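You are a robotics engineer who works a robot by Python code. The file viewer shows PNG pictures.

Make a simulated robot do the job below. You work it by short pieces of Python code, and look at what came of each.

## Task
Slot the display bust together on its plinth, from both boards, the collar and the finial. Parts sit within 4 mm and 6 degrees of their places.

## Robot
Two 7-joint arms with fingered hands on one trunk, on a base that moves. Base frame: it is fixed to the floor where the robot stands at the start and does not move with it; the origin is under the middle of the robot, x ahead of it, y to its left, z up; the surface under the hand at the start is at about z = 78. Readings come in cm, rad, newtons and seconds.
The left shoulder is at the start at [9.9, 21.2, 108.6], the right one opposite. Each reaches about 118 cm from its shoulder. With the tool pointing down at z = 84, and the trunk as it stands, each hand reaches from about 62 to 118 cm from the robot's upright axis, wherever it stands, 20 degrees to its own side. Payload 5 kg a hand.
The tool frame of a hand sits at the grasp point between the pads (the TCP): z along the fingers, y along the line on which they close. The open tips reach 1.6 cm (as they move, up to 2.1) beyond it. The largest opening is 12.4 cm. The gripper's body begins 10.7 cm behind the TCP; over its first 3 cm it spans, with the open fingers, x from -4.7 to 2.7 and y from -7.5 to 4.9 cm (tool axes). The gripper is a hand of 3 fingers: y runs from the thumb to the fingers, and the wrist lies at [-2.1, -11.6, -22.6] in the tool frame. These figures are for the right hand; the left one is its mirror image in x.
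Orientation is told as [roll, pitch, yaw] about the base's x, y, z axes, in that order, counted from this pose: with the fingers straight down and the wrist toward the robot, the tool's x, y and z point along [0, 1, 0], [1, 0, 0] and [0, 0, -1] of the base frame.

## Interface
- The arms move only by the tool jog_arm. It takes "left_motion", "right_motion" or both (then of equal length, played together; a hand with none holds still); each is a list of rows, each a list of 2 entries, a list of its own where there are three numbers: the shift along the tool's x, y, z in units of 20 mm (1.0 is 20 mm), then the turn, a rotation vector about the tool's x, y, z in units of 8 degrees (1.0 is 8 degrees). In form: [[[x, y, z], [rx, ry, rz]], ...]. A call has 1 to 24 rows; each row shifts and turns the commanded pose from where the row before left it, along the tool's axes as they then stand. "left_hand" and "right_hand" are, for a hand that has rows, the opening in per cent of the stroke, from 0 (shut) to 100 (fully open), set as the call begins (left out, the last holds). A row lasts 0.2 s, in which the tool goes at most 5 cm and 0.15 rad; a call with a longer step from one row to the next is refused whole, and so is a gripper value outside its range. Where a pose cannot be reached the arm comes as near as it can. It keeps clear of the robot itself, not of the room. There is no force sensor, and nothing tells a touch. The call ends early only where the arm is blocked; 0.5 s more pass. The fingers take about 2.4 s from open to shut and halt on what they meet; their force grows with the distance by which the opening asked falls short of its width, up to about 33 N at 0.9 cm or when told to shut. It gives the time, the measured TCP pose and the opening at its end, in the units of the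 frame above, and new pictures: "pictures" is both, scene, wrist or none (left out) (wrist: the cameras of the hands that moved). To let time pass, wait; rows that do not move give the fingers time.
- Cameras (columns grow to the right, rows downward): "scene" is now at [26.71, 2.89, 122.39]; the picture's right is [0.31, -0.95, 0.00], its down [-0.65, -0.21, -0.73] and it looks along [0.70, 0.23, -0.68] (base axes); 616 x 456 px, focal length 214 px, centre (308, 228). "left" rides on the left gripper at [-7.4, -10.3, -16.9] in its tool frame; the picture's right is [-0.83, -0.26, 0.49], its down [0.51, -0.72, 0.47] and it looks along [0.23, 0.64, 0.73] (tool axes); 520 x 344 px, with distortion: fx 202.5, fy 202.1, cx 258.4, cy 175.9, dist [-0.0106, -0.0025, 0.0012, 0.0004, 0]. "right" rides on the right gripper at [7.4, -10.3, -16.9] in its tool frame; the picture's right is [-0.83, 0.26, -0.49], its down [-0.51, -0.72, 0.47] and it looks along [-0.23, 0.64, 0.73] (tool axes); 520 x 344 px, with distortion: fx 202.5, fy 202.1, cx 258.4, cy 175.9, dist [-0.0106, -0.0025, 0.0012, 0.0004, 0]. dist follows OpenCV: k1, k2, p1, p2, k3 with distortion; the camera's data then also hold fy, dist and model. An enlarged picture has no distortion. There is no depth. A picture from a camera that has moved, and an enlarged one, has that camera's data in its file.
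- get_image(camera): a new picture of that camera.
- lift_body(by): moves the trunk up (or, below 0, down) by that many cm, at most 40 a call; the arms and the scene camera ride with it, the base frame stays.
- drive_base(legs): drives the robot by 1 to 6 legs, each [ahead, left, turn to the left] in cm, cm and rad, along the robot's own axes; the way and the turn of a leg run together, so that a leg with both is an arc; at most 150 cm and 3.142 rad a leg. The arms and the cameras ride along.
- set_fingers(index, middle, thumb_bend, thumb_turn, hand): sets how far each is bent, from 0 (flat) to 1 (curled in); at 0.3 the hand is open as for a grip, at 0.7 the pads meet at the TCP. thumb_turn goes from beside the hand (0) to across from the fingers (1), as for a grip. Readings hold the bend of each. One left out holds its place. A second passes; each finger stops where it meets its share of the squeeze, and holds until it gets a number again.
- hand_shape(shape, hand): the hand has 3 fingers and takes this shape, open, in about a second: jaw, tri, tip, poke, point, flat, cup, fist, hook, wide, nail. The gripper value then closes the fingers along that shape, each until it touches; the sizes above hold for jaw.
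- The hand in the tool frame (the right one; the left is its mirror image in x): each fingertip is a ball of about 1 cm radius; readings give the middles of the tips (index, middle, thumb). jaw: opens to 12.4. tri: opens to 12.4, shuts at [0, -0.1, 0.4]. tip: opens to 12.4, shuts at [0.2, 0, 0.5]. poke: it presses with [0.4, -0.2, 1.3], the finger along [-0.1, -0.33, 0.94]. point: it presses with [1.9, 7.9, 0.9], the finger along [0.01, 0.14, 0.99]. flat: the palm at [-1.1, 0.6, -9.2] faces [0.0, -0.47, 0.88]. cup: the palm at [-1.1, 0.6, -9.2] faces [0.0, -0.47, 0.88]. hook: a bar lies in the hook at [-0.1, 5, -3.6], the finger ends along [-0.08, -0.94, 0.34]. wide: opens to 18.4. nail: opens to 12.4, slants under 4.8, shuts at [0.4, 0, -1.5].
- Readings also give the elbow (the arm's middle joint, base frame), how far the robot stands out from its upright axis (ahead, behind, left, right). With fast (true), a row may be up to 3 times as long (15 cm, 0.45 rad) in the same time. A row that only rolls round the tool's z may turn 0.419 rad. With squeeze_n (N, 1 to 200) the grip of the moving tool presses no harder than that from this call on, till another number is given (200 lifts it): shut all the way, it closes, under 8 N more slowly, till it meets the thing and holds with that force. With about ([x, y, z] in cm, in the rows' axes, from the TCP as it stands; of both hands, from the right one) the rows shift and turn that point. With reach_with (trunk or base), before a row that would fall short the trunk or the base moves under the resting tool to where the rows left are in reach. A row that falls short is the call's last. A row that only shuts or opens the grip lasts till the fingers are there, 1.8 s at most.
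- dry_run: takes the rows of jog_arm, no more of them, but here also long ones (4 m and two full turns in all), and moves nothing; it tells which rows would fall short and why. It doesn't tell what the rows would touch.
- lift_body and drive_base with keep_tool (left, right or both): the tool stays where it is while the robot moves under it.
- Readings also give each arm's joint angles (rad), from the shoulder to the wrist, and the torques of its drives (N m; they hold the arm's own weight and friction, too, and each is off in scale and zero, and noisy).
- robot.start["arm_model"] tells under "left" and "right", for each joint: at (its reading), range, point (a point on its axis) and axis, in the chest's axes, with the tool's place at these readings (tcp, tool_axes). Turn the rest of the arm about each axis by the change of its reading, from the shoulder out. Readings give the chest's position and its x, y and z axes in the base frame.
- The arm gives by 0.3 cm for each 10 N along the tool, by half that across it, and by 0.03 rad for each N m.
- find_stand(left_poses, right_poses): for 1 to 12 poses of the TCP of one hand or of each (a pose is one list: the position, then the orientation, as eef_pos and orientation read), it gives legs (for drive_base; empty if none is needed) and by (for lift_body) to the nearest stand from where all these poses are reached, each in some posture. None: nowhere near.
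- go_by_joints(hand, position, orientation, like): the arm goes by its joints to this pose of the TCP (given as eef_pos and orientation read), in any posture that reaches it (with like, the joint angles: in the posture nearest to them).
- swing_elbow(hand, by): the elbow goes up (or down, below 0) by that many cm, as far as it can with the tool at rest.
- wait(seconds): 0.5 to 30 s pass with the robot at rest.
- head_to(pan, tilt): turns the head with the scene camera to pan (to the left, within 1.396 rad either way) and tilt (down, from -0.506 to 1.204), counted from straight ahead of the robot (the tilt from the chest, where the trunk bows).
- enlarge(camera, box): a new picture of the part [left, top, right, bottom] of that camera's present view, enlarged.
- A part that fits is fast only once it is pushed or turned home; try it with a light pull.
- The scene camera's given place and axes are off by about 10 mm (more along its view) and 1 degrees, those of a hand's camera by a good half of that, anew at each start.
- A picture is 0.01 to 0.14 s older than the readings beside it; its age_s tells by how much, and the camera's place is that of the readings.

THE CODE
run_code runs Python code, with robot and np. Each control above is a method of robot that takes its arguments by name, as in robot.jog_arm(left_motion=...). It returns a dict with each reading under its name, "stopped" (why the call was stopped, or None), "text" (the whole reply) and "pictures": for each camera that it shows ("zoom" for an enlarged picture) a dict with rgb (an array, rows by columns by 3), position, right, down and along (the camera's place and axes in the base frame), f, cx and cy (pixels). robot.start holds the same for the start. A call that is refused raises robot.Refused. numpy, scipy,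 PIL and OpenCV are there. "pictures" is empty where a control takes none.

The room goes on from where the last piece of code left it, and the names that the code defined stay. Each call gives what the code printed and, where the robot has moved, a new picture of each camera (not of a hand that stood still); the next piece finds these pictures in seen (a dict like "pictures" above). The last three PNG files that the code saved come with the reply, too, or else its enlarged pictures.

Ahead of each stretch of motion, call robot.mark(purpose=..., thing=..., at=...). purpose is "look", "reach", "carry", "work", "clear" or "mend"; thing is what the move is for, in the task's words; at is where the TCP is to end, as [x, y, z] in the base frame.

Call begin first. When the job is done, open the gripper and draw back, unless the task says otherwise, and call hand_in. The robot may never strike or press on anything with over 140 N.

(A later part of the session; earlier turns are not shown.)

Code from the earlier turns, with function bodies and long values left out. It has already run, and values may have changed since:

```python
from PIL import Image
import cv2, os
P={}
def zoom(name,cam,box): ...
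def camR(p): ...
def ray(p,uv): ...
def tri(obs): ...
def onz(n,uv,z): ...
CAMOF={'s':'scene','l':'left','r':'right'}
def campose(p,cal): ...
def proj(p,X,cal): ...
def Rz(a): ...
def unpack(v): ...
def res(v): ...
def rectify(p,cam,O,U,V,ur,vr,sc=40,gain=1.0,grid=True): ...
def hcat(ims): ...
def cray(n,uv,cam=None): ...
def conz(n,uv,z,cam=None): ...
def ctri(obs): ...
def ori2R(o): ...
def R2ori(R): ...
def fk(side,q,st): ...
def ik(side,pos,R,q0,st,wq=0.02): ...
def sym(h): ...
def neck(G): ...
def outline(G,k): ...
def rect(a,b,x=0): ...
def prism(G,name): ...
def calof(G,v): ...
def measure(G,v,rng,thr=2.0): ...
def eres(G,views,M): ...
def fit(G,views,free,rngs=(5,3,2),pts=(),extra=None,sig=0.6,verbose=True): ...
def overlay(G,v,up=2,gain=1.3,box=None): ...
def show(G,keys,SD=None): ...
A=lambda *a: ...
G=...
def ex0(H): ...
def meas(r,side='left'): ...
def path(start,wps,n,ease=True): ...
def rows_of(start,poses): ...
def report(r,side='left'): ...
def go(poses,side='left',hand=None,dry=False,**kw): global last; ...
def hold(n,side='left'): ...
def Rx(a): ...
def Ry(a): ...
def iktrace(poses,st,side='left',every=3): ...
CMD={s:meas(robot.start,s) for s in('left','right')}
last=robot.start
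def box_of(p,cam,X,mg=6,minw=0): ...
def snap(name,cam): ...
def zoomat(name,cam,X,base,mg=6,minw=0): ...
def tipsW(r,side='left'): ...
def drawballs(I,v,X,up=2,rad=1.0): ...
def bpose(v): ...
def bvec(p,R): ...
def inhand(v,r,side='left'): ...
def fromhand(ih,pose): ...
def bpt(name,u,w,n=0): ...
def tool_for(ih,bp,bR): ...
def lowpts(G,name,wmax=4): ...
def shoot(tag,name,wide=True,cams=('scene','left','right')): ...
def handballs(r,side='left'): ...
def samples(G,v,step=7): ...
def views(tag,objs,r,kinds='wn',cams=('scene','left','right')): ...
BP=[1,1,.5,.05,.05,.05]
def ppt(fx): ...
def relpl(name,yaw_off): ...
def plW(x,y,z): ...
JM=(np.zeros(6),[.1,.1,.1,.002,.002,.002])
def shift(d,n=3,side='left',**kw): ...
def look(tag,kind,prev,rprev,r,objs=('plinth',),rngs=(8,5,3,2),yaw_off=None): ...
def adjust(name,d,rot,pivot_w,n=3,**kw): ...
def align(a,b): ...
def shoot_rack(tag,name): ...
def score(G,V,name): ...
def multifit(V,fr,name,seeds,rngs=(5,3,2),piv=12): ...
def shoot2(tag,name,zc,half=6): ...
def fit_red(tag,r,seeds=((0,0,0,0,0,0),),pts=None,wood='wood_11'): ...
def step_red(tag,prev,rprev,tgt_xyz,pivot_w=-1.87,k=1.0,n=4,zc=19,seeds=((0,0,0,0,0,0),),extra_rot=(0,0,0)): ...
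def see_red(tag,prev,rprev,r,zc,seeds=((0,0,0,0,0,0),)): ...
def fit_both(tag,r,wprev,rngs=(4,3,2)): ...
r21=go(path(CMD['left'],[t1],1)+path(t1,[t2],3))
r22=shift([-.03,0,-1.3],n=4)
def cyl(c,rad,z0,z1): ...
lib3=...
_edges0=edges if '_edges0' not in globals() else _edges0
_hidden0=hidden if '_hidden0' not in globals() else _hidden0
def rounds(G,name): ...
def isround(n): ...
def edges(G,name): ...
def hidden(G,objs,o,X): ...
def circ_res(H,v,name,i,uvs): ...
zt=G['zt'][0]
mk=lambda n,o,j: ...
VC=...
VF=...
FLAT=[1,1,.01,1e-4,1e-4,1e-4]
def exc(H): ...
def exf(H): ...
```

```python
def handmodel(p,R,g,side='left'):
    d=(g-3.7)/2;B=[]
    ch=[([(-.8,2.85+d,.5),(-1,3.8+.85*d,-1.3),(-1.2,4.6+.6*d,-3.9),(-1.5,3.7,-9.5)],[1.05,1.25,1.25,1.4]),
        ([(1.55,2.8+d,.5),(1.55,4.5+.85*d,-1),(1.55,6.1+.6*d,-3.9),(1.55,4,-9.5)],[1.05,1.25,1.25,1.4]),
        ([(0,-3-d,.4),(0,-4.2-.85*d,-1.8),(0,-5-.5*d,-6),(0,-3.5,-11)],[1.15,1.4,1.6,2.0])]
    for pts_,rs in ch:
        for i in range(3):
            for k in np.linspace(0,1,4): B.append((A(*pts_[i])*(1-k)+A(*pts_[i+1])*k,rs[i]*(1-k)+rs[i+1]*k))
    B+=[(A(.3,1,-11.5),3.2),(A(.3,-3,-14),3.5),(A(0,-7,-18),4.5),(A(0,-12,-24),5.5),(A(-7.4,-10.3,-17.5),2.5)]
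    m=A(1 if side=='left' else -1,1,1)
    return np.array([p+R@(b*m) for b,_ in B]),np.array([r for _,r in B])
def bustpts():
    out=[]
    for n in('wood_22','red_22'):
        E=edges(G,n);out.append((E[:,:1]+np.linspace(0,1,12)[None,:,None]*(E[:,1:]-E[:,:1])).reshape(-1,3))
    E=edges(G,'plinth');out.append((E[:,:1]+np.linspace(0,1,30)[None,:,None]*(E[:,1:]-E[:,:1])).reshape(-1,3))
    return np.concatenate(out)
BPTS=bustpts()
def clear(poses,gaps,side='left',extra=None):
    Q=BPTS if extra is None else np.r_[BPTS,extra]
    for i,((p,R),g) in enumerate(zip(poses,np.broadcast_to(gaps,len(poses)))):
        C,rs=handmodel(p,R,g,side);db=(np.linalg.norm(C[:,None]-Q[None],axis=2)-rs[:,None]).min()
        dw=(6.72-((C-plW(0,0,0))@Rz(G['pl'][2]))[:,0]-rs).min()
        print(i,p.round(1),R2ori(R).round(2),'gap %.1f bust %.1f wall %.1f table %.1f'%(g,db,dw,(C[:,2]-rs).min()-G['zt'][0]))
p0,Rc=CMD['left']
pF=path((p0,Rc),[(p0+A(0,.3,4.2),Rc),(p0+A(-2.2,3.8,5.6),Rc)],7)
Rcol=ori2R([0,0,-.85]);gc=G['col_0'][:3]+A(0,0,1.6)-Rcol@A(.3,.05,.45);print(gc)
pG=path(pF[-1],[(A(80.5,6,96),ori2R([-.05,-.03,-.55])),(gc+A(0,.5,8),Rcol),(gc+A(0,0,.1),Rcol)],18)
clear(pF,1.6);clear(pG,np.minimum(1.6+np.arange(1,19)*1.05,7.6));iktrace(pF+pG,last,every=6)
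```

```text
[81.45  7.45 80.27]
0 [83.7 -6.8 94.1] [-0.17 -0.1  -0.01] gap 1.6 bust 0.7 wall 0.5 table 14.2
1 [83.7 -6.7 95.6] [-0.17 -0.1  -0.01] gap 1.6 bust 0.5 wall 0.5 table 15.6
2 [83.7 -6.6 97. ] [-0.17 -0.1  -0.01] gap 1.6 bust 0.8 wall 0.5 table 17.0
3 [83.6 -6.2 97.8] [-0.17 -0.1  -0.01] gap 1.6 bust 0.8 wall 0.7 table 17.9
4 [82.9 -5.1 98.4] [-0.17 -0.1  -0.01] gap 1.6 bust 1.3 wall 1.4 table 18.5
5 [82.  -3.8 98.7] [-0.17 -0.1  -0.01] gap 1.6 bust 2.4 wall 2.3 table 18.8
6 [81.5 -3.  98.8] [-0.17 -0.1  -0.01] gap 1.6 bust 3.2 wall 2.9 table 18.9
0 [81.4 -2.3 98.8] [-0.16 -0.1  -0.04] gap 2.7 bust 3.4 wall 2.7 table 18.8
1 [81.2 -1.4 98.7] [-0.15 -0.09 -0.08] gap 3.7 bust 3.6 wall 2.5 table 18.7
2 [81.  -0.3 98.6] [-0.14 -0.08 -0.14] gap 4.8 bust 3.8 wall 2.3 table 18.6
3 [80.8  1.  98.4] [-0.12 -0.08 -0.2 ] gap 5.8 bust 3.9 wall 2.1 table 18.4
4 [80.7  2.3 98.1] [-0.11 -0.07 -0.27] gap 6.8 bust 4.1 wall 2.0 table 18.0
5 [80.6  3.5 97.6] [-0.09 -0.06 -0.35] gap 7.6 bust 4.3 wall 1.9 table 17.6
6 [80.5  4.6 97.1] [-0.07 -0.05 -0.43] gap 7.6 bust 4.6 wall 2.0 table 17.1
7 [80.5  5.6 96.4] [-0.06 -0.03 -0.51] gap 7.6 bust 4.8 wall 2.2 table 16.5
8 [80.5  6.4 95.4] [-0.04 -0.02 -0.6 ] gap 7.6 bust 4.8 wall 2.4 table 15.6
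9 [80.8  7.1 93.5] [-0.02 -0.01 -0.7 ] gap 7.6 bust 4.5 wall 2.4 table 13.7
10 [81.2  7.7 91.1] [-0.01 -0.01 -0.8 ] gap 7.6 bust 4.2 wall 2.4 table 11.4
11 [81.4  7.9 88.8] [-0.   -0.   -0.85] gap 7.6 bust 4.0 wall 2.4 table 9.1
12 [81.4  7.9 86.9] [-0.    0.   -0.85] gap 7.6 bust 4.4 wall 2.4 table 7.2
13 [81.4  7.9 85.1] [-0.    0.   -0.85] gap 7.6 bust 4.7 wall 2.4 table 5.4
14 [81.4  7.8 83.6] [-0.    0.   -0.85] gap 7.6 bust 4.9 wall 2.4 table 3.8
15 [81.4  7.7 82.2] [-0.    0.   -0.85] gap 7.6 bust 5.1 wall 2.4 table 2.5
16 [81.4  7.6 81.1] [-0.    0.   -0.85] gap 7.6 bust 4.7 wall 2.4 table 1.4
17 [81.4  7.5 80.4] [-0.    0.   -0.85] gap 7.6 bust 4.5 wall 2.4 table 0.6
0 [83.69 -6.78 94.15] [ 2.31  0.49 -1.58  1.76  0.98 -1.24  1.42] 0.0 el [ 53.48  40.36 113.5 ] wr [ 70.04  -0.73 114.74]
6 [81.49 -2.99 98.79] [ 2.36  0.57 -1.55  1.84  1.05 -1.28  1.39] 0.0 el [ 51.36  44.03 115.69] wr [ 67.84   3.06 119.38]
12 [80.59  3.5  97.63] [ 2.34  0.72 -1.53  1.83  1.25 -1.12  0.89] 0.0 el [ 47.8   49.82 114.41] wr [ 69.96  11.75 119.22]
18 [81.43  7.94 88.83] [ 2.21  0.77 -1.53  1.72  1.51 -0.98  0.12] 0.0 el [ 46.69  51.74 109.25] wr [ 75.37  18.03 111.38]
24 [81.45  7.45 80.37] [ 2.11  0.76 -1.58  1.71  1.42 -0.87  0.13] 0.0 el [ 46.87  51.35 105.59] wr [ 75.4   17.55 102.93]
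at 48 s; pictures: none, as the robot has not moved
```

```python
robot.mark(purpose='clear',thing='red board',at=pF[-1][0].tolist())
r=go(hold(2)+pF,hand=13)
assert r['stopped'] is None
robot.mark(purpose='reach',thing='collar',at=pG[-1][0].tolist())
r23=go(pG,hand=62)
for cam in('scene','left','right'):
    c=cam[0];snap(f'{c}_23',cam);G[f'j{c}23']=np.zeros(6)
    zoomat(f'{c}_w23',cam,np.r_[edges(G,'plinth'),edges(G,'red_22')],f'{c}_23',mg=4) if cam!='left' else None
for cam in('scene','left','right'):
    c=cam[0];zoomat(f'{c}_c23',cam,cyl(G['col_0'],5.5,78.2,83),f'{c}_23',minw=70)
print((tipsW(r23)-G['col_0'][:3])@Rz(-.85))
```

```text
stopped None t 50.6 pos [81.57 -2.71 98.79] ori [-0.171, -0.104, -0.011] err [0.08 0.28 0.  ] [-0.0014, -0.0034, -0.0007] gap 1.84
 tips [[-0.79, 1.7, 0.44], [1.6, 1.77, 0.53], [-0.06, -1.99, 0.33]] q [2.384, 0.578, -1.56, 1.838, 1.061, -1.274, 1.388] tau [44.83, 0.14, 17.62, -2.87, -1.18, 0.65, 0.19] out [88.0, 29.8, 51.6, 69.0] chest [8.35, 0.01, 109.69]
stopped None t 54.7 pos [81.49  7.68 80.31] ori [-0.004, 0.0, -0.846] err [ 0.04  0.23 -0.06] [-0.0026, 0.003, 0.004] gap 7.39
 tips [[-0.76, 4.8, 0.58], [1.66, 4.85, 0.53], [-0.01, -4.89, 0.29]] q [2.133, 0.761, -1.599, 1.71, 1.431, -0.86, 0.138] tau [44.13, 2.38, 18.9, 1.1, 0.01, 1.31, 0.17] out [89.4, 29.7, 59.7, 69.0] chest [8.34, 0.01, 109.88]
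[[ 4.61 -0.86  1.51]
 [ 4.65  1.56  1.55]
 [-5.08 -0.15  1.8 ]]
at 55 s; pictures: scene, left, s_c23.png, l_c23.png, r_c23.png
```

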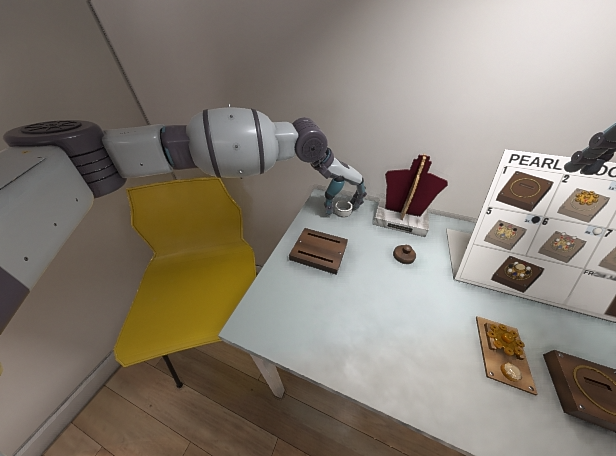

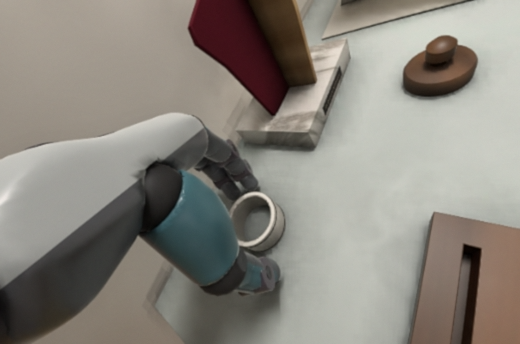

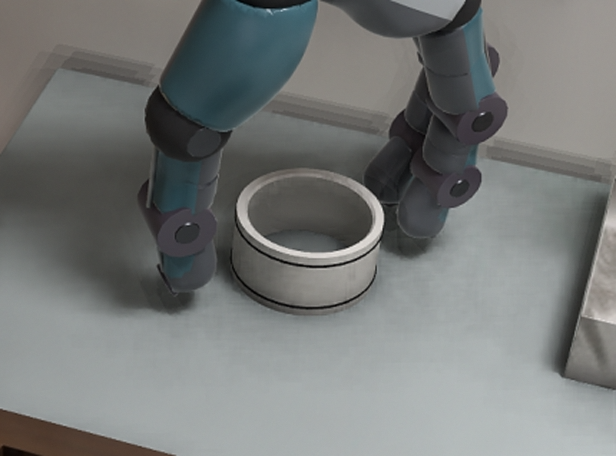

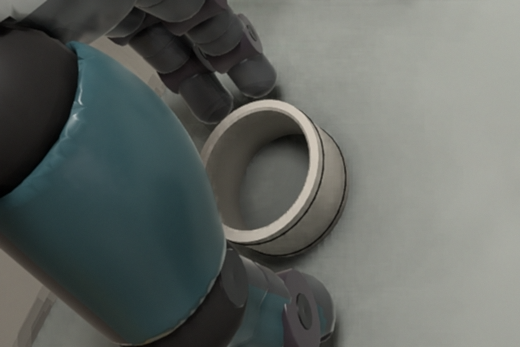

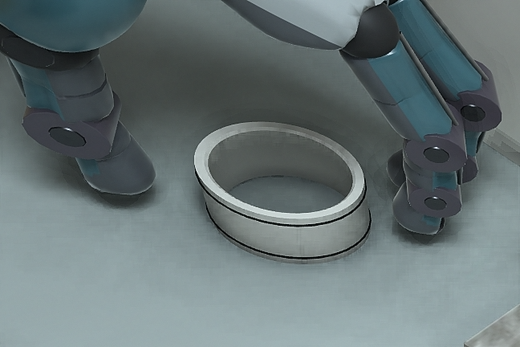

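```python
G['red_23']=G['red_22'].copy();G['wood_23']=G['wood_22'].copy()
V23=views('23',['plinth','wood_23','red_23'],r23,kinds='w',cams=('scene','right'))
fr=dict(js23=JM,jr23=JM,wood_23=BP,red_23=BP);fit(G,V23,fr,rngs=(4,3,2));relpl('wood_23',-np.pi/2);relpl('red_23',0)
r24=go(hold(1),hand=0,squeeze_n=15)
for cam in('scene','left','right'):
    c=cam[0];snap(f'{c}_24',cam);G[f'j{c}24']=np.zeros(6);zoomat(f'{c}_c24',cam,cyl(G['col_0'],4.5,78.2,82),f'{c}_24',minw=70)
G['js24']=G['js23'].copy();G['jr24']=G['jr23'].copy()
G['col_24']=G['col_0'].copy()
V24=views('24',['col_24'],r24,kinds='c')
fit(G,V24,dict(col_24=[1,1,.3,.1,.1,1e-4],jl24=JM),rngs=(10,6,4,2));show(G,['col_24','jl24'])
hcat([overlay(G,v,box=[120,50,440,340]) for v in V24]).save('h24.png')
```

```text
s_w23 [('plinth', 125, 0.12), ('wood_23', 110, 0.17), ('red_23', 145, 0.13)]
r_w23 [('plinth', 114, 0.08), ('wood_23', 77, 0.2), ('red_23', 122, 0.13)]
wood_23 rot [0.0027, 0.0004, -0.0002] tenon mid [0.034, 0.045, -1.784] ends [3.538, 0.044, -1.775] [-3.471, 0.046, -1.793] shoulder [0.029, 0.044, 0.09] top [-0.02, 0.036, 18.582]
red_23 rot [-0.0001, -0.0038, 0.005] tenon mid [0.049, 0.03, -1.843] ends [0.027, 4.53, -1.843] [0.072, -4.469, -1.842] shoulder [0.042, 0.03, 0.031] top [-0.027, 0.031, 18.523]
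stopped None t 56.2 pos [81.5   7.69 80.32] ori [-0.003, -0.002, -0.846] err [ 0.05  0.24 -0.05] [-0.0035, 0.0009, 0.004] gap 4.84
 tips [[-0.98, 3.3, 0.49], [1.45, 3.09, 0.55], [-0.01, -3.76, 0.38]] q [2.133, 0.761, -1.599, 1.709, 1.431, -0.86, 0.138] tau [44.68, 2.24, 18.69, 1.69, 0.03, 1.2, 0.23] out [88.7, 29.7, 59.7, 69.0] chest [8.33, 0.02, 109.88]
s_c24 [('col_24', 45, 0.43)]
l_c24 [('col_24', 37, 0.47)]
r_c24 [('col_24', 72, 0.33)]
col_24 [81.5046, 7.9528, 78.2039, 0.0047, -0.0032, 0.0] 
jl24 [-0.0553, -0.0084, -0.0275, -0.0011, -0.0003, 0.0007]
at 56 s; pictures: scene, left, l_c24.png, r_c24.png, h24.png
```

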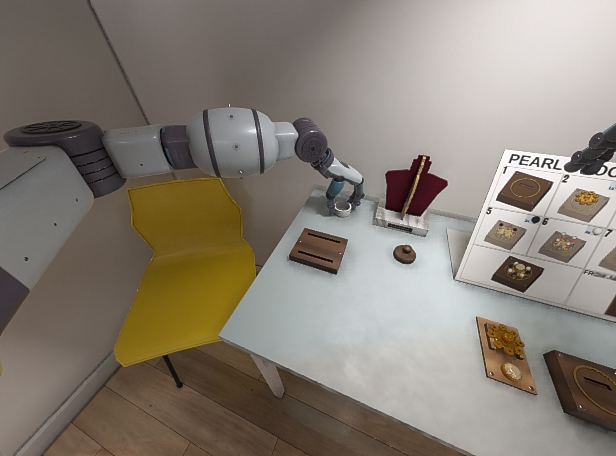

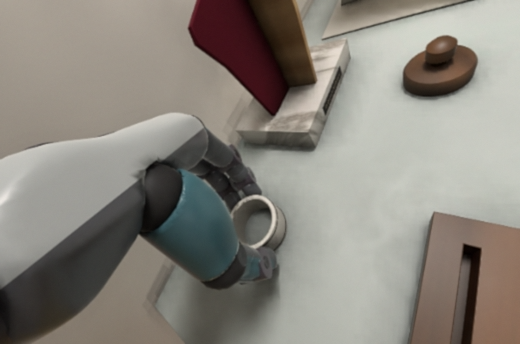

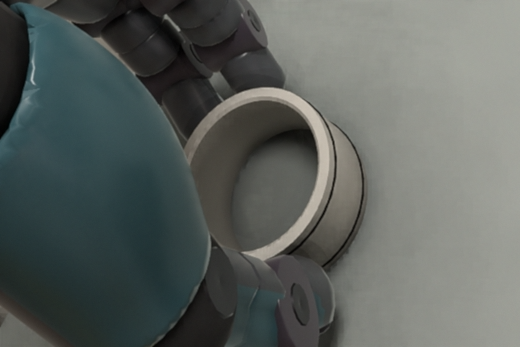

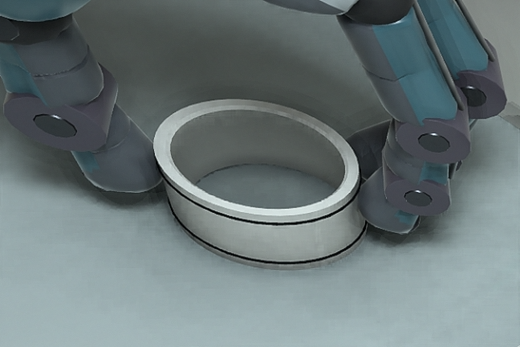

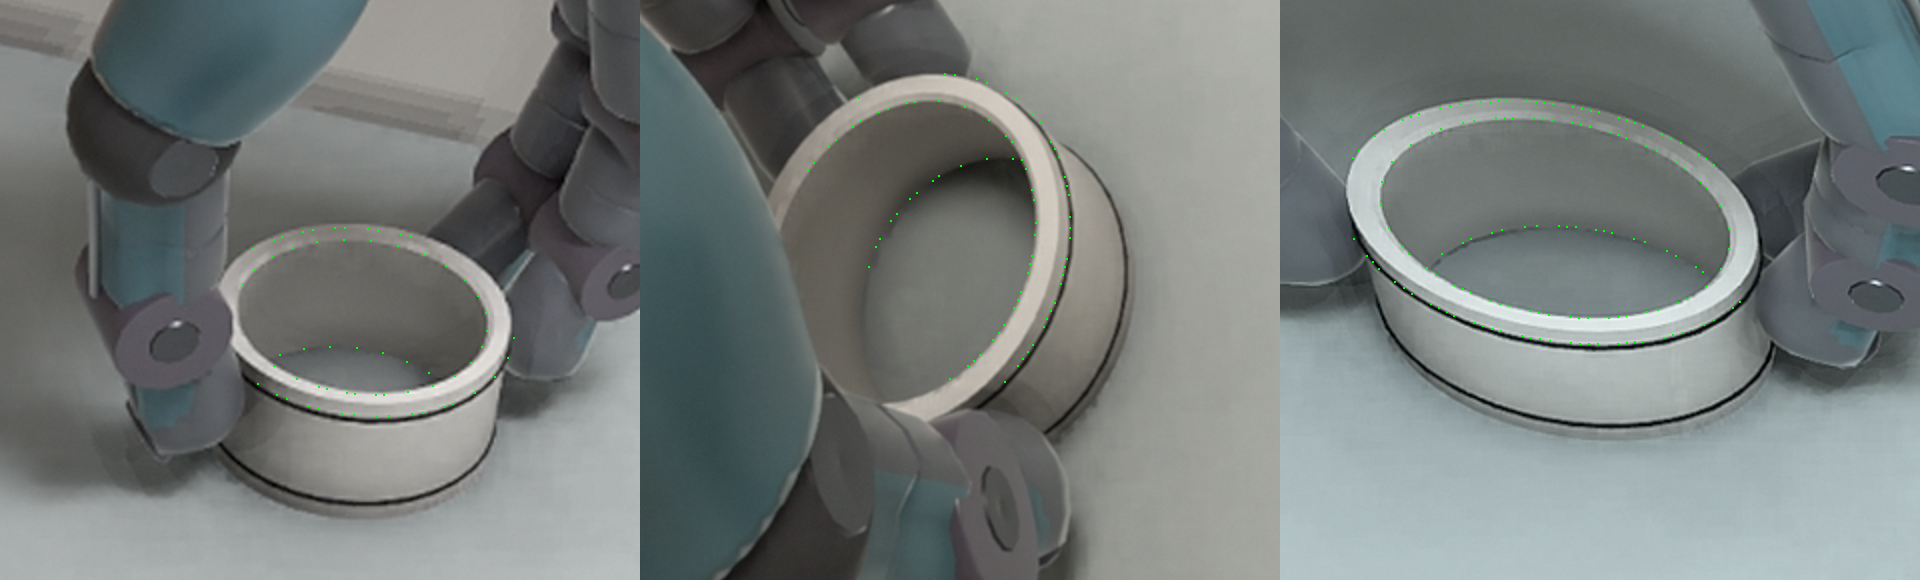

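```python
IH=inhand(G['col_24'],r24);print(IH[0])
dy=-1.33+.846
wps=[tool_for(IH,A(81.5,7.6,89),Rz(dy*.1)),tool_for(IH,A(82,2.5,100),Rz(dy*.5)),tool_for(IH,plW(-.2,3.5,21.6),Rz(dy*.92)),tool_for(IH,plW(0,0,20.2),Rz(dy)),tool_for(IH,plW(0,0,17.85),Rz(dy))]
pH=path(CMD['left'],wps,22)
clear(pH,4.84)
for p,R in pH[8:]:
    c=fromhand(IH,(p,R))[:3];print((c-plW(0,0,0))@Rz(G['pl'][2]))
go(pH,dry=True);iktrace(pH,last,every=7)
```

```text
[ 0.18 -0.2   2.12]
0 [81.4  7.5 81.2] [-0.   -0.   -0.85] gap 4.8 bust 5.1 wall 2.9 table 1.4
1 [81.4  7.4 82.3] [-0.   -0.   -0.85] gap 4.8 bust 4.8 wall 2.9 table 2.5
2 [81.5  7.4 83.6] [-0.   -0.   -0.85] gap 4.8 bust 4.7 wall 2.9 table 3.9
3 [81.5  7.4 85.2] [-0.01 -0.   -0.86] gap 4.8 bust 4.5 wall 3.0 table 5.4
4 [81.5  7.4 86.9] [-0.01 -0.   -0.87] gap 4.8 bust 4.3 wall 3.0 table 7.2
5 [81.5  7.4 88.8] [-0.01 -0.   -0.88] gap 4.8 bust 4.0 wall 3.0 table 9.0
6 [81.5  7.4 90.8] [-0.01 -0.   -0.89] gap 4.8 bust 4.2 wall 3.0 table 11.0
7 [81.5  7.1 93. ] [-0.01 -0.   -0.91] gap 4.8 bust 4.5 wall 3.1 table 13.2
8 [81.6  6.5 95.4] [-0.01 -0.   -0.94] gap 4.8 bust 4.8 wall 3.1 table 15.6
9 [81.6  5.5 97.8] [-0.01 -0.   -0.98] gap 4.8 bust 5.1 wall 3.1 table 18.0
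10 [81.8  4.2 99.9] [-0.01 -0.   -1.02] gap 4.8 bust 5.7 wall 3.1 table 20.2
11 [ 81.9   2.9 101.6] [-0.01 -0.   -1.07] gap 4.8 bust 6.6 wall 3.1 table 21.8
12 [ 82.1   1.4 102.6] [-0.01 -0.   -1.11] gap 4.8 bust 6.2 wall 3.0 table 22.9
13 [ 82.4  -0.6 103.5] [-0.01 -0.   -1.16] gap 4.8 bust 5.0 wall 2.8 table 23.8
14 [ 82.9  -2.8 104.2] [-0.01 -0.   -1.21] gap 4.8 bust 3.9 wall 2.5 table 24.5
15 [ 83.2  -5.  104.7] [-0.01 -0.   -1.25] gap 4.8 bust 3.5 wall 2.2 table 24.9
16 [ 83.3  -6.9 104.9] [-0.01 -0.   -1.29] gap 4.8 bust 3.6 wall 2.1 table 25.1
17 [ 83.3  -8.9 104.6] [-0.01 -0.   -1.31] gap 4.8 bust 3.5 wall 2.1 table 24.9
18 [ 83.3 -10.5 103.9] [-0.01 -0.   -1.33] gap 4.8 bust 3.3 wall 2.1 table 24.2
19 [ 83.3 -10.7 103.1] [-0.01 -0.   -1.33] gap 4.8 bust 2.5 wall 2.1 table 23.4
20 [ 83.3 -10.7 102.1] [-0.01 -0.   -1.33] gap 4.8 bust 1.7 wall 2.1 table 22.3
21 [ 83.3 -10.7 101.1] [-0.01 -0.   -1.33] gap 4.8 bust 1.1 wall 2.1 table 21.4
[-2.93 17.13 12.08]
[-2.77 16.13 14.5 ]
[-2.58 14.88 16.67]
[-2.35 13.52 18.33]
[-2.07 12.05 19.37]
[-1.56 10.1  20.25]
[-0.99  7.9  20.95]
[-0.5   5.73 21.41]
[-0.22  3.8  21.6 ]
[-0.1   1.85 21.34]
[-0.01  0.28 20.64]
[ 0.    0.   19.84]
[ 0.    0.   18.78]
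[ 0.    0.   17.85]
max step 2.6186515716635403 0.04961958058067903
every row is in reach
left fingertips at the last pose, as now bent (base frame): [[83.3, -14.1, 100.6], [85.6, -13.3, 100.6], [82.5, -7.0, 100.6]]
0 [81.45  7.45 81.18] [ 2.14  0.76 -1.6   1.71  1.44 -0.87  0.14] 0.0 el [ 47.06  51.51 106.45] wr [ 75.42  17.57 103.72]
7 [81.51  7.15 92.95] [ 2.26  0.75 -1.51  1.68  1.61 -1.01  0.03] 0.0 el [ 47.35  51.13 111.17] wr [ 76.2   17.77 115.45]
14 [ 82.86  -2.81 104.23] [ 2.34  0.51 -1.4   1.43  1.84 -1.2  -0.28] 0.0 el [ 52.94  41.37 115.47] wr [ 80.94   8.91 126.72]
21 [ 83.32 -10.74 101.13] [ 2.3   0.36 -1.41  1.32  1.85 -1.18 -0.37] 0.0 el [ 55.64  34.79 114.01] wr [ 82.8    1.12 123.62]
at 56 s; pictures: scene
```

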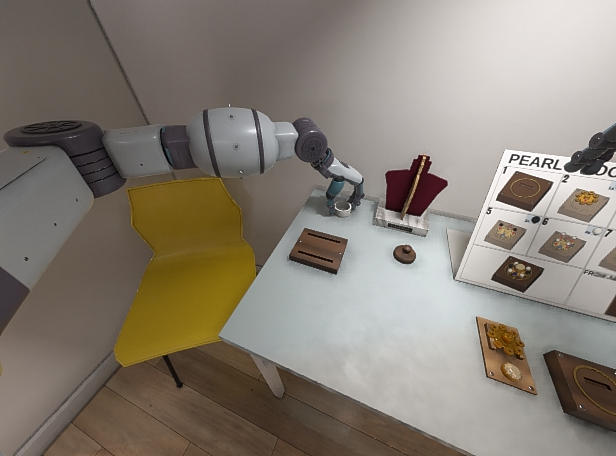

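```python
robot.mark(purpose='carry',thing='collar',at=tool_for(IH,plW(0,0,14.1),Rz(dy))[0].tolist())
r25=go(pH)
def relr(name):
    p,R=bpose(G[name]);Rp=Rz(G['pl'][2]);ax=Rp.T@R[:,2];print(name,'base',np.round(Rp.T@(p-plW(0,0,0)),3).tolist(),'axis',ax.round(3).tolist());return Rp.T@(p-plW(0,0,0)),ax
def see_round(tag,kind,prev,rprev,r,others=(),rngs=(12,8,5,3,2),side='left',init=None):
    name=f'{kind}_{tag}';G[name]=fromhand(inhand(G[prev],rprev,side),meas(r,side)) if init is None else init.copy()
    for cam in('scene','left','right'):
        c=cam[0];snap(f'{c}_{tag}',cam);G[f'j{c}{tag}']=np.zeros(6)
        zoomat(f'{c}_w{tag}',cam,np.r_[edges(G,'plinth'),edges(G,'red_23')],f'{c}_{tag}',mg=4)
    for cam in('scene','left','right'):
        c=cam[0];zoomat(f'{c}_n{tag}',cam,cyl(G[name],3.5,plW(0,0,13.5)[2],max(G[name][2]+3.5,plW(0,0,19)[2])),f'{c}_{tag}',minw=70)
    st_=['plinth','wood_23','red_23']+list(others)
    V=views(tag,st_+[name],r);fj={f'j{c}{tag}':JM for c in 'slr'}
    fit(G,[dict(v,objs=st_,occ=[name]) for v in V],fj,rngs=(8,5,3),verbose=False)
    Vn=[dict(v,objs=[name],occ=st_) for v in V if v['pic'][2]=='n']
    fit(G,Vn,{name:[1,1,.5,.1,.1,1e-4]},rngs=rngs,verbose=False)
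    fit(G,V,dict(fj,**{name:[1,1,.5,.1,.1,1e-4]}),rngs=(3,2));show(G,list(fj));relr(name)
    hcat([overlay(G,v,box=[110,0,470,347]) for v in V if v['pic'][2]=='n']).save(f'o{tag}.png');return V
V25=see_round('25','col','col_24',r24,r25)
```

```text
stopped None t 61.1 pos [ 83.36 -10.72 101.  ] ori [-0.01, -0.009, -1.326] err [ 0.04  0.02 -0.13] [-0.0058, 0.0001, 0.004] gap 4.51
 tips [[-0.89, 3.28, 0.49], [1.62, 3.01, 0.52], [-0.06, -3.59, 0.36]] q [2.297, 0.365, -1.403, 1.326, 1.848, -1.176, -0.374] tau [51.17, 0.4, 17.59, -0.39, 0.52, 1.15, 0.21] out [89.1, 29.7, 43.7, 69.0] chest [8.34, 0.03, 109.89]
s_w25 [('plinth', 125, 0.07), ('wood_23', 99, 0.17), ('red_23', 128, 0.17), ('col_25', 16, 0.36)]
s_n25 [('wood_23', 88, 0.2), ('red_23', 111, 0.45), ('col_25', 41, 0.59)]
l_w25 [('plinth', 107, 0.39), ('wood_23', 47, 0.22), ('red_23', 100, 0.22), ('col_25', 32, 0.55)]
l_n25 [('plinth', 30, 0.33), ('wood_23', 66, 0.24), ('red_23', 87, 0.18), ('col_25', 43, 0.71)]
r_w25 [('plinth', 114, 0.09), ('wood_23', 61, 0.2), ('red_23', 105, 0.16), ('col_25', 18, 0.53)]
r_n25 [('plinth', 1, 1.55), ('wood_23', 58, 0.16), ('red_23', 96, 0.24), ('col_25', 50, 0.66)]
js25 [0.1147, -0.25, -0.0887, -0.0032, -0.0017, 0.0016] 
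jl25 [0.0024, -0.0818, -0.0122, 0.0014, -0.0019, -0.0004] 
jr25 [0.0326, -0.0178, -0.0006, -0.0002, -0.0008, 0.0] 
col_25 base [0.113, 0.006, 17.723] axis [-0.003, 0.019, 1.0]
at 61 s; pictures: scene, left, s_n25.png, l_n25.png, r_n25.png
```

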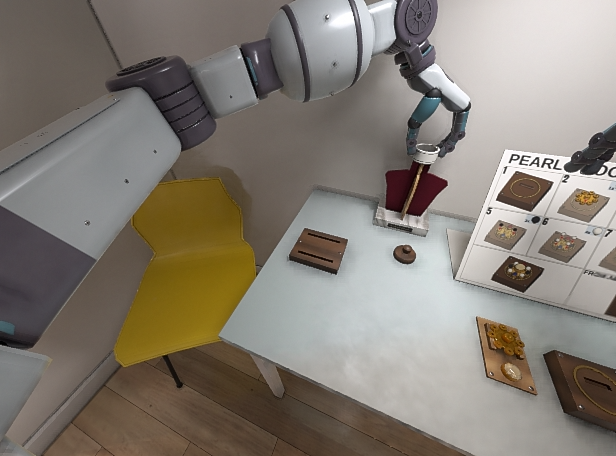

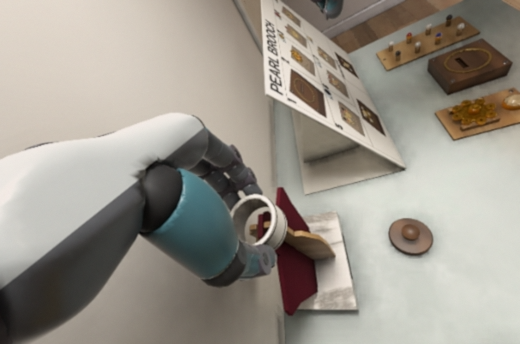

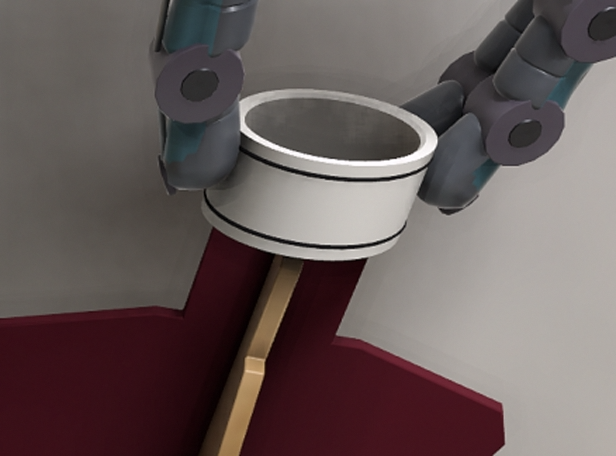

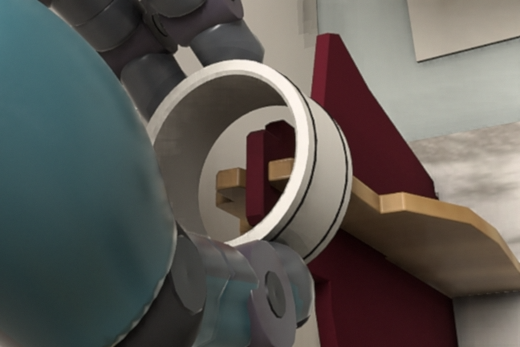

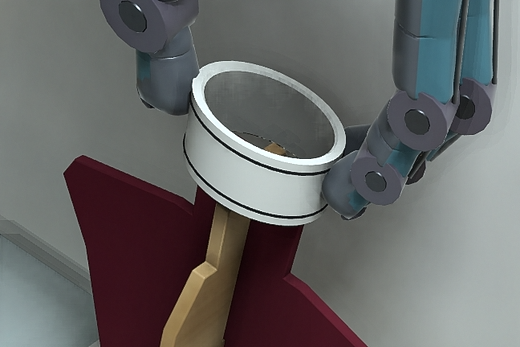

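View /workdir/runs/start0/o25.png

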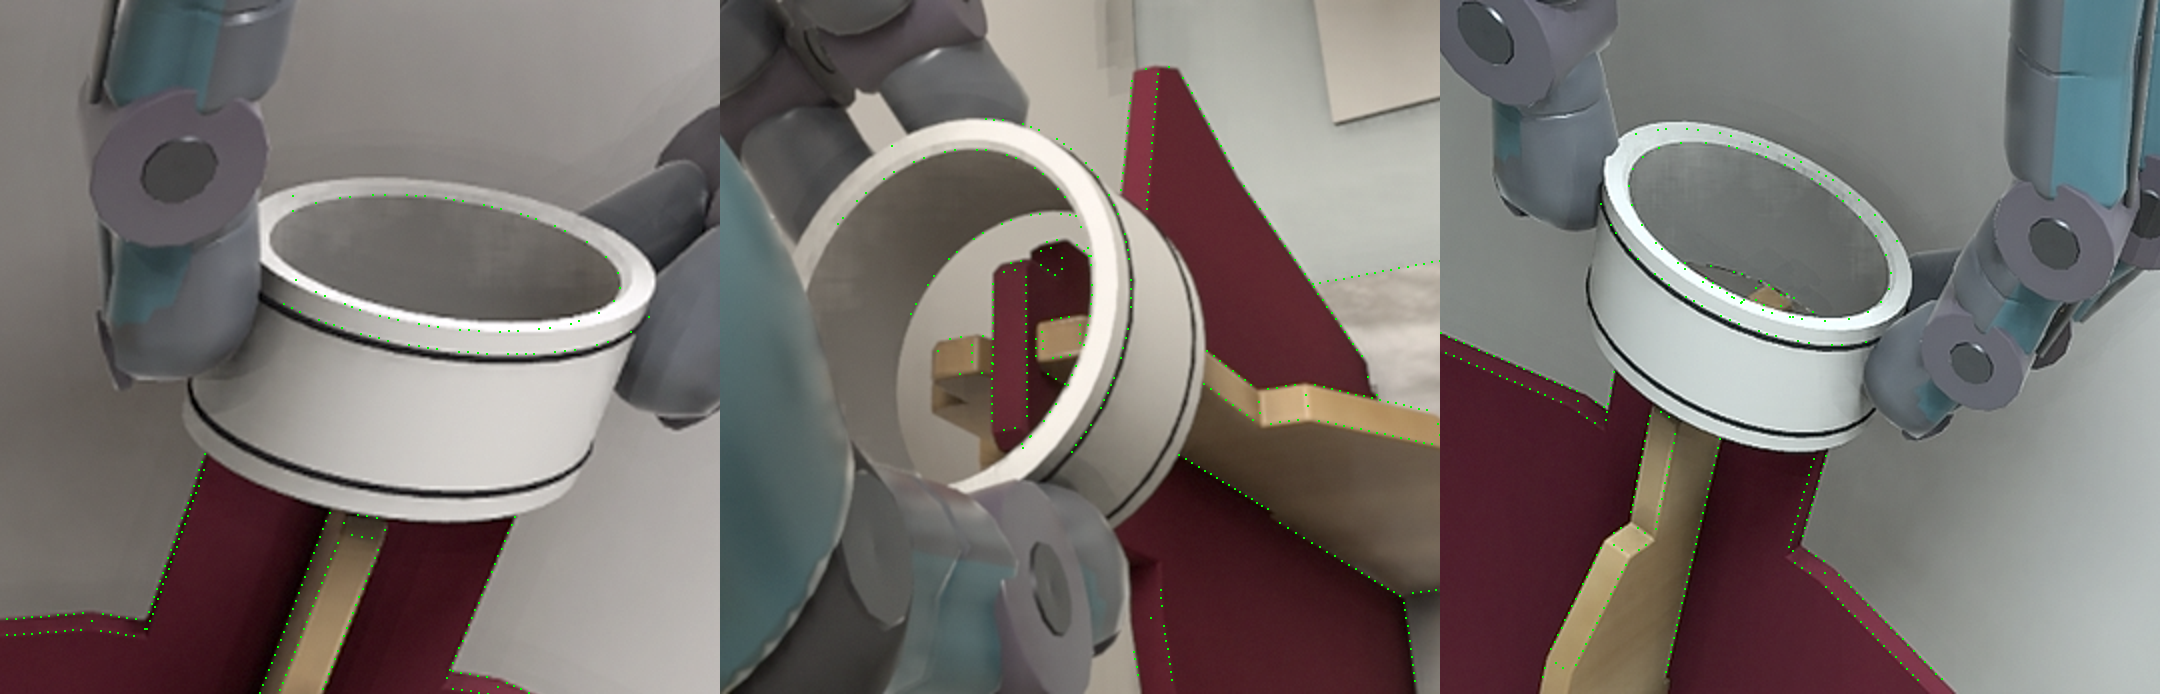

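```python
_rounds0=rounds
G['cold2']=A(2.75,2.65,2.75,.03,2.35)
def rounds(G,name):
    if name.startswith('col'):
        ri,ro,h=G['cold'];a,b,c,d,e=G['cold2']
        return [(ri,h),(a,b),(e,0),(c,d)],[(e,0),(c-.02,0),(c,d+.05),(c,b-.1),(a-.02,b),(ri,h)]
    return _rounds0(G,name)
Vn=[dict(v,objs=['col_25'],occ=['wood_23','red_23']) for v in V25 if v['pic'][2]=='n']
fr=dict(col_25=[1,1,.5,.1,.1,1e-4],col_0=FLAT,col_24=[1,1,.05,.02,.02,1e-4],cold=[.1,1e-3,.1],cold2=.1)
fit(G,Vn+VC+V24,fr,rngs=(4,3,2.5,2));show(G,fr);relr('col_25')
hcat([overlay(G,v,box=[110,0,470,347]) for v in Vn]).save('p25.png')
```

```text
s_n25 [('col_25', 56, 0.14)]
l_n25 [('col_25', 58, 0.23)]
r_n25 [('col_25', 65, 0.18)]
s_c22 [('col_0', 78, 0.33)]
r_c22 [('col_0', 125, 0.17)]
l_c22 [('col_0', 158, 0.17)]
l_ring [('col_0', 82, 0.43)]
r_ring [('col_0', 102, 0.47)]
s_c24 [('col_24', 61, 0.27)]
l_c24 [('col_24', 49, 0.32)]
r_c24 [('col_24', 89, 0.11)]
col_25 [83.4732, -10.5033, 98.9257, -0.021, 0.0042, -0.48] 
col_0 [81.6883, 7.5975, 78.2334, 0.0, -0.0, 0.0] 
col_24 [81.4747, 7.9347, 78.2146, 0.0017, 0.0005, 0.0] 
cold [2.3596, 2.8736, 2.6391] 
cold2 [2.7652, 2.7421, 2.765, 0.3931, 2.3795] 
col_25 base [0.031, 0.019, 17.768] axis [0.012, 0.018, 1.0]
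at 61 s; pictures: none, as the robot has not moved
```

```python
r26=shift([-.05,.02,-1.4],n=4)
V26=see_round('26','col','col_25',r25,r26,rngs=(6,4,3,2))
```

```text
stopped None t 62.4 pos [ 83.45 -10.64  99.76] ori [-0.01, -0.009, -1.326] err [0.17 0.08 0.03] [-0.0058, 0.0001, 0.004] gap 4.51
 tips [[-0.89, 3.28, 0.49], [1.62, 3.01, 0.52], [-0.06, -3.59, 0.36]] q [2.279, 0.368, -1.403, 1.333, 1.836, -1.166, -0.374] tau [51.6, 0.63, 17.23, -0.05, 0.43, 1.21, 0.22] out [89.1, 29.7, 43.9, 69.0] chest [8.33, 0.03, 109.89]
s_w26 [('plinth', 125, 0.11), ('wood_23', 92, 0.17), ('red_23', 133, 0.19), ('col_26', 15, 0.06)]
s_n26 [('wood_23', 89, 0.19), ('red_23', 133, 0.51), ('col_26', 59, 0.11)]
l_w26 [('plinth', 109, 0.48), ('wood_23', 48, 0.2), ('red_23', 99, 0.26), ('col_26', 39, 0.24)]
l_n26 [('plinth', 26, 0.4), ('wood_23', 71, 0.33), ('red_23', 96, 0.26), ('col_26', 55, 0.11)]
r_w26 [('plinth', 114, 0.09), ('wood_23', 62, 0.2), ('red_23', 106, 0.15), ('col_26', 34, 0.19)]
r_n26 [('wood_23', 66, 0.24), ('red_23', 121, 0.26), ('col_26', 62, 0.14)]
js26 [0.0768, -0.0904, -0.0735, -0.0011, -0.0012, 0.0005] 
jl26 [-0.1044, -0.1622, 0.0841, -0.0016, 0.0003, 0.0003] 
jr26 [0.025, -0.056, 0.0015, -0.0006, -0.0006, -0.0005] 
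col_26 base [0.059, 0.048, 16.527] axis [0.01, 0.017, 1.0]
at 62 s; pictures: scene, left, s_n26.png, l_n26.png, r_n26.png
```

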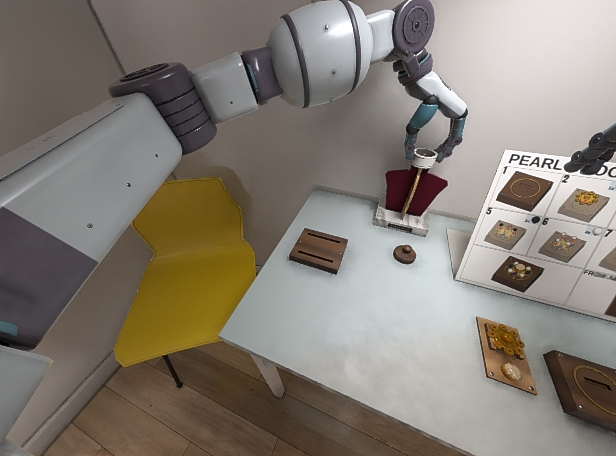

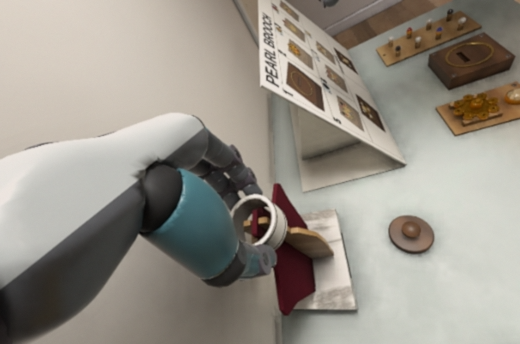

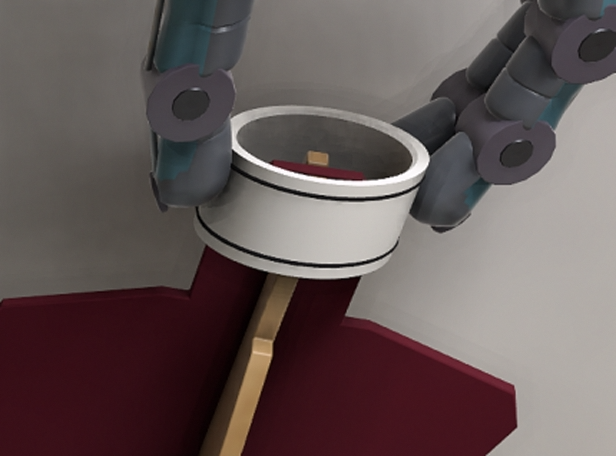

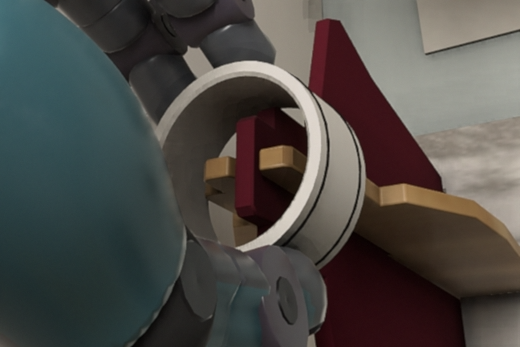

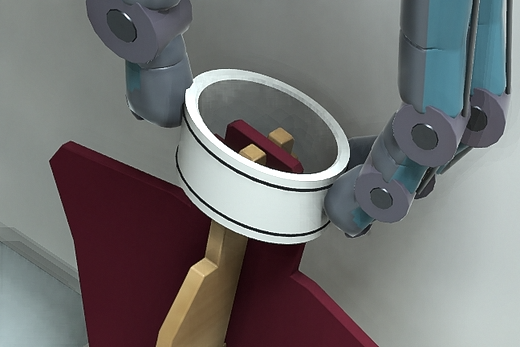

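```python
r27=shift([-.05,0,-2.5],n=6)
V27=see_round('27','col','col_26',r26,r27,rngs=(6,4,3,2))
```

```text
stopped None t 64.0 pos [ 83.36 -10.64  97.33] ori [-0.009, -0.009, -1.326] err [0.13 0.08 0.1 ] [-0.0056, -0.0008, 0.004] gap 4.51
 tips [[-0.89, 3.28, 0.49], [1.62, 3.01, 0.52], [-0.06, -3.59, 0.36]] q [2.253, 0.377, -1.421, 1.351, 1.82, -1.136, -0.377] tau [47.89, 1.01, 15.39, -0.09, 0.38, 0.64, 0.13] out [89.0, 29.7, 44.1, 69.1] chest [8.23, -0.11, 110.08]
s_w27 [('plinth', 127, 0.08), ('wood_23', 91, 0.18), ('red_23', 129, 0.14), ('col_27', 24, 0.15)]
s_n27 [('wood_23', 99, 0.16), ('red_23', 140, 0.42), ('col_27', 53, 0.26)]
l_w27 [('plinth', 111, 0.52), ('wood_23', 57, 0.29), ('red_23', 70, 0.19), ('col_27', 33, 0.23)]
l_n27 [('plinth', 26, 0.33), ('wood_23', 77, 0.34), ('red_23', 76, 0.23), ('col_27', 48, 0.22)]
r_w27 [('plinth', 114, 0.1), ('wood_23', 61, 0.24), ('red_23', 95, 0.15), ('col_27', 38, 0.19)]
r_n27 [('plinth', 1, 2.03), ('wood_23', 70, 0.23), ('red_23', 106, 0.26), ('col_27', 53, 0.13)]
js27 [0.1038, -0.1701, -0.1185, -0.0021, -0.0018, 0.0007] 
jl27 [-0.0181, -0.0613, 0.0254, -0.0023, 0.0004, -0.0015] 
jr27 [0.0335, -0.0813, -0.0319, -0.0014, -0.0006, -0.0004] 
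col_27 base [-0.001, 0.058, 14.231] axis [0.001, 0.005, 1.0]
at 64 s; pictures: scene, left, s_n27.png, l_n27.png, r_n27.png
```

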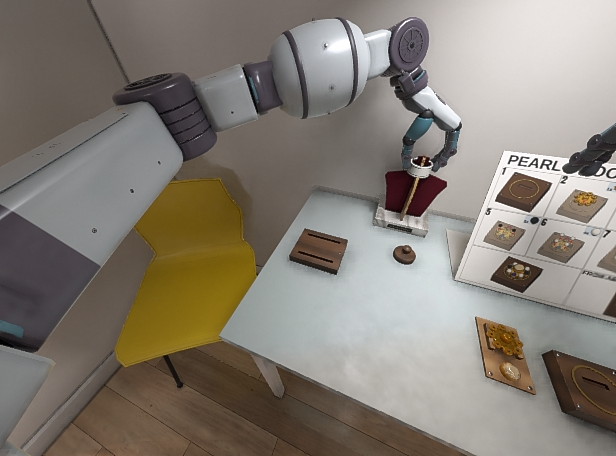

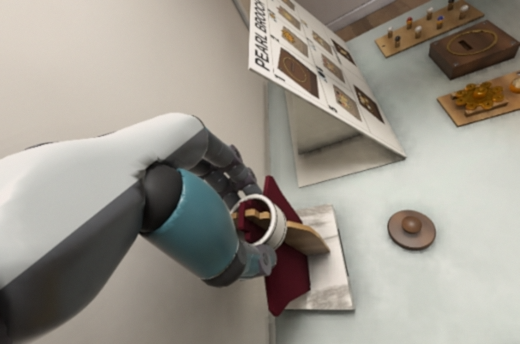

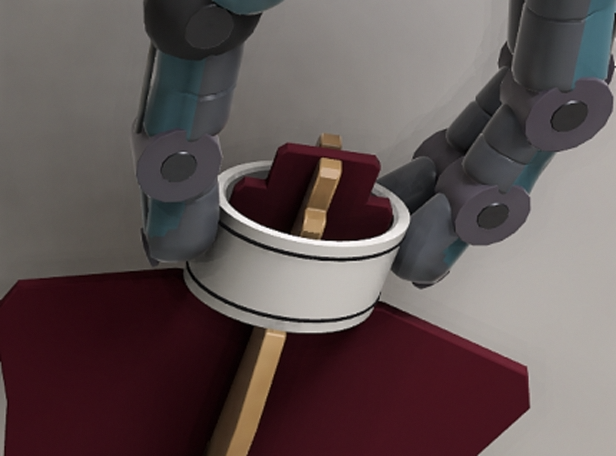

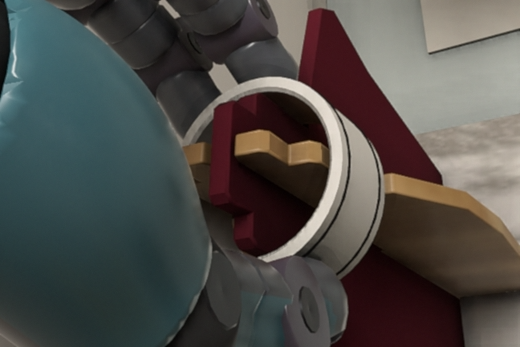

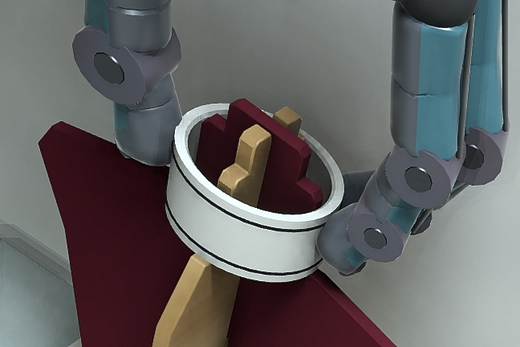

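```python
p0,Rc=CMD['left']
pI=path((p0,Rc),[(p0+A(0,0,3.2),Rc),(p0+A(-3,.2,5.0),Rc)],6)
Rf=ori2R([0,0,-1.33]);gf=G['fin_0'][:3]+A(0,0,3.0)-Rf@A(.28,-.15,.45);print(gf)
pJ=path(pI[-1],[(A(73,-11,100),Rf),(gf+A(.5,0,9),Rf),(gf+A(0,-.1,.08),Rf)],16)
colp=np.array(cyl(G['col_27'],2.8,G['col_27'][2],G['col_27'][2]+2.7))
sign=np.array([A(63.9,-23.3,79)*(1-t)+A(79.8,-23.9,104.4)*t for t in np.linspace(0,1,20)])
clear(pI,6.8,extra=colp);clear(pJ,np.maximum(6.8-np.arange(1,17)*1.0,4.4),extra=np.r_[colp,sign]);iktrace(pI+pJ,last,every=7)
```

```text
[ 67.96 -11.86  81.63]
0 [ 83.2 -10.7  98.1] [-0.01 -0.   -1.33] gap 6.8 bust 0.6 wall 2.1 table 18.3
1 [ 83.2 -10.7  99.4] [-0.01 -0.   -1.33] gap 6.8 bust 0.7 wall 2.1 table 19.6
2 [ 83.2 -10.7 100.5] [-0.01 -0.   -1.33] gap 6.8 bust 1.5 wall 2.1 table 20.8
3 [ 82.4 -10.7 101.4] [-0.01 -0.   -1.33] gap 6.8 bust 2.2 wall 2.8 table 21.7
4 [ 81.1 -10.6 102. ] [-0.01 -0.   -1.33] gap 6.8 bust 2.3 wall 4.2 table 22.2
5 [ 80.2 -10.5 102.2] [-0.01 -0.   -1.33] gap 6.8 bust 2.4 wall 5.1 table 22.5
0 [ 79.3 -10.6 102.2] [-0.01 -0.   -1.33] gap 5.8 bust 2.3 wall 6.1 table 22.4
1 [ 78.  -10.6 102. ] [-0.01 -0.   -1.33] gap 4.8 bust 2.7 wall 7.5 table 22.2
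2 [ 76.5 -10.7 101.6] [-0.   -0.   -1.33] gap 4.4 bust 3.2 wall 9.0 table 21.9
3 [ 74.9 -10.8 101. ] [-0.   -0.   -1.33] gap 4.4 bust 3.9 wall 10.6 table 21.3
4 [ 73.4 -11.  100.2] [-0.   -0.   -1.33] gap 4.4 bust 4.9 wall 12.1 table 20.5
5 [ 72.1 -11.1  99.2] [ 0.    0.   -1.33] gap 4.4 bust 5.9 wall 13.4 table 19.4
6 [ 70.8 -11.3  97.5] [ 0.    0.   -1.33] gap 4.4 bust 6.3 wall 14.6 table 17.7
7 [ 69.7 -11.6  95.3] [ 0.    0.   -1.33] gap 4.4 bust 5.9 wall 15.7 table 15.6
8 [ 68.9 -11.8  93. ] [ 0.    0.   -1.33] gap 4.4 bust 5.5 wall 16.5 table 13.2
9 [ 68.5 -11.9  90.8] [ 0.    0.   -1.33] gap 4.4 bust 5.1 wall 17.0 table 11.0
10 [ 68.3 -11.9  88.8] [ 0.    0.   -1.33] gap 4.4 bust 4.8 wall 17.1 table 9.0
11 [ 68.1 -11.9  86.9] [ 0.    0.   -1.33] gap 4.4 bust 4.7 wall 17.3 table 7.2
12 [ 68.  -11.9  85.2] [ 0.    0.   -1.33] gap 4.4 bust 4.7 wall 17.4 table 5.4
13 [ 68.  -12.   83.7] [ 0.    0.   -1.33] gap 4.4 bust 4.7 wall 17.4 table 4.0
14 [ 68.  -12.   82.5] [ 0.    0.   -1.33] gap 4.4 bust 4.9 wall 17.5 table 2.8
15 [ 68.  -12.   81.7] [ 0.    0.   -1.33] gap 4.4 bust 5.0 wall 17.5 table 2.0
0 [ 83.23 -10.72  98.08] [ 2.26  0.37 -1.42  1.35  1.83 -1.15 -0.38] 0.0 el [ 55.56  35.21 112.38] wr [ 82.7    1.15 120.57]
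7 [ 78.02 -10.63 101.98] [ 2.31  0.43 -1.41  1.5   1.82 -1.16 -0.25] 0.0 el [ 54.44  37.78 114.68] wr [ 77.43   1.19 124.5 ]
14 [ 68.92 -11.75  92.97] [ 2.25  0.51 -1.49  1.81  1.66 -1.02 -0.03] 0.0 el [ 53.2   41.47 111.29] wr [ 68.23  -0.   115.52]
21 [ 67.96 -11.96  81.71] [ 2.13  0.52 -1.58  1.84  1.5  -0.9  -0.01] 0.0 el [ 53.03  41.73 105.72] wr [ 67.26  -0.21 104.26]
at 64 s; pictures: none, as the robot has not moved
```

```python
robot.mark(purpose='clear',thing='collar',at=pI[-1][0].tolist())
r=go(hold(2)+pI,hand=56)
assert r['stopped'] is None
robot.mark(purpose='reach',thing='finial',at=pJ[-1][0].tolist())
r28=go(pJ,hand=37)
for cam in('scene','left','right'):
    c=cam[0];snap(f'{c}_28',cam);G[f'j{c}28']=np.zeros(6)
    zoomat(f'{c}_w28',cam,np.r_[edges(G,'plinth'),edges(G,'red_22')],f'{c}_28',mg=4) if cam!='left' else None
for cam in('scene','left','right'):
    c=cam[0];zoomat(f'{c}_c28',cam,cyl(G['fin_0'],4,78.2,84),f'{c}_28',minw=70)
print((tipsW(r28)-G['fin_0'][:3])@Rz(-1.33))
```

```text
stopped None t 67.1 pos [ 80.31 -10.36 102.33] ori [-0.007, -0.004, -1.326] err [0.08 0.16 0.1 ] [-0.0002, -0.0016, 0.004] gap 6.98
 tips [[-0.8, 4.41, 0.48], [1.62, 4.46, 0.47], [0.05, -4.64, 0.35]] q [2.323, 0.403, -1.408, 1.424, 1.845, -1.173, -0.302] tau [48.88, 0.97, 17.59, -1.08, 0.43, 1.13, 0.16] out [86.0, 29.7, 45.3, 69.0] chest [8.25, 0.09, 109.78]
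stopped None t 70.6 pos [ 68.2  -11.9   81.47] ori [-0.005, -0.002, -1.326] err [ 0.24  0.06 -0.24] [-0.0031, 0.0044, 0.004] gap 4.6
 tips [[-0.77, 3.33, 0.55], [1.65, 3.25, 0.47], [0.04, -3.35, 0.24]] q [2.129, 0.52, -1.585, 1.84, 1.508, -0.892, -0.007] tau [44.47, 1.36, 18.5, 1.59, 0.08, 1.38, 0.22] out [73.0, 29.7, 49.0, 69.0] chest [8.21, 0.01, 109.99]
[[ 3.58 -0.81  2.75]
 [ 3.49  1.61  2.82]
 [-3.1  -0.03  3.04]]
at 71 s; pictures: scene, left, s_c28.png, l_c28.png, r_c28.png
```

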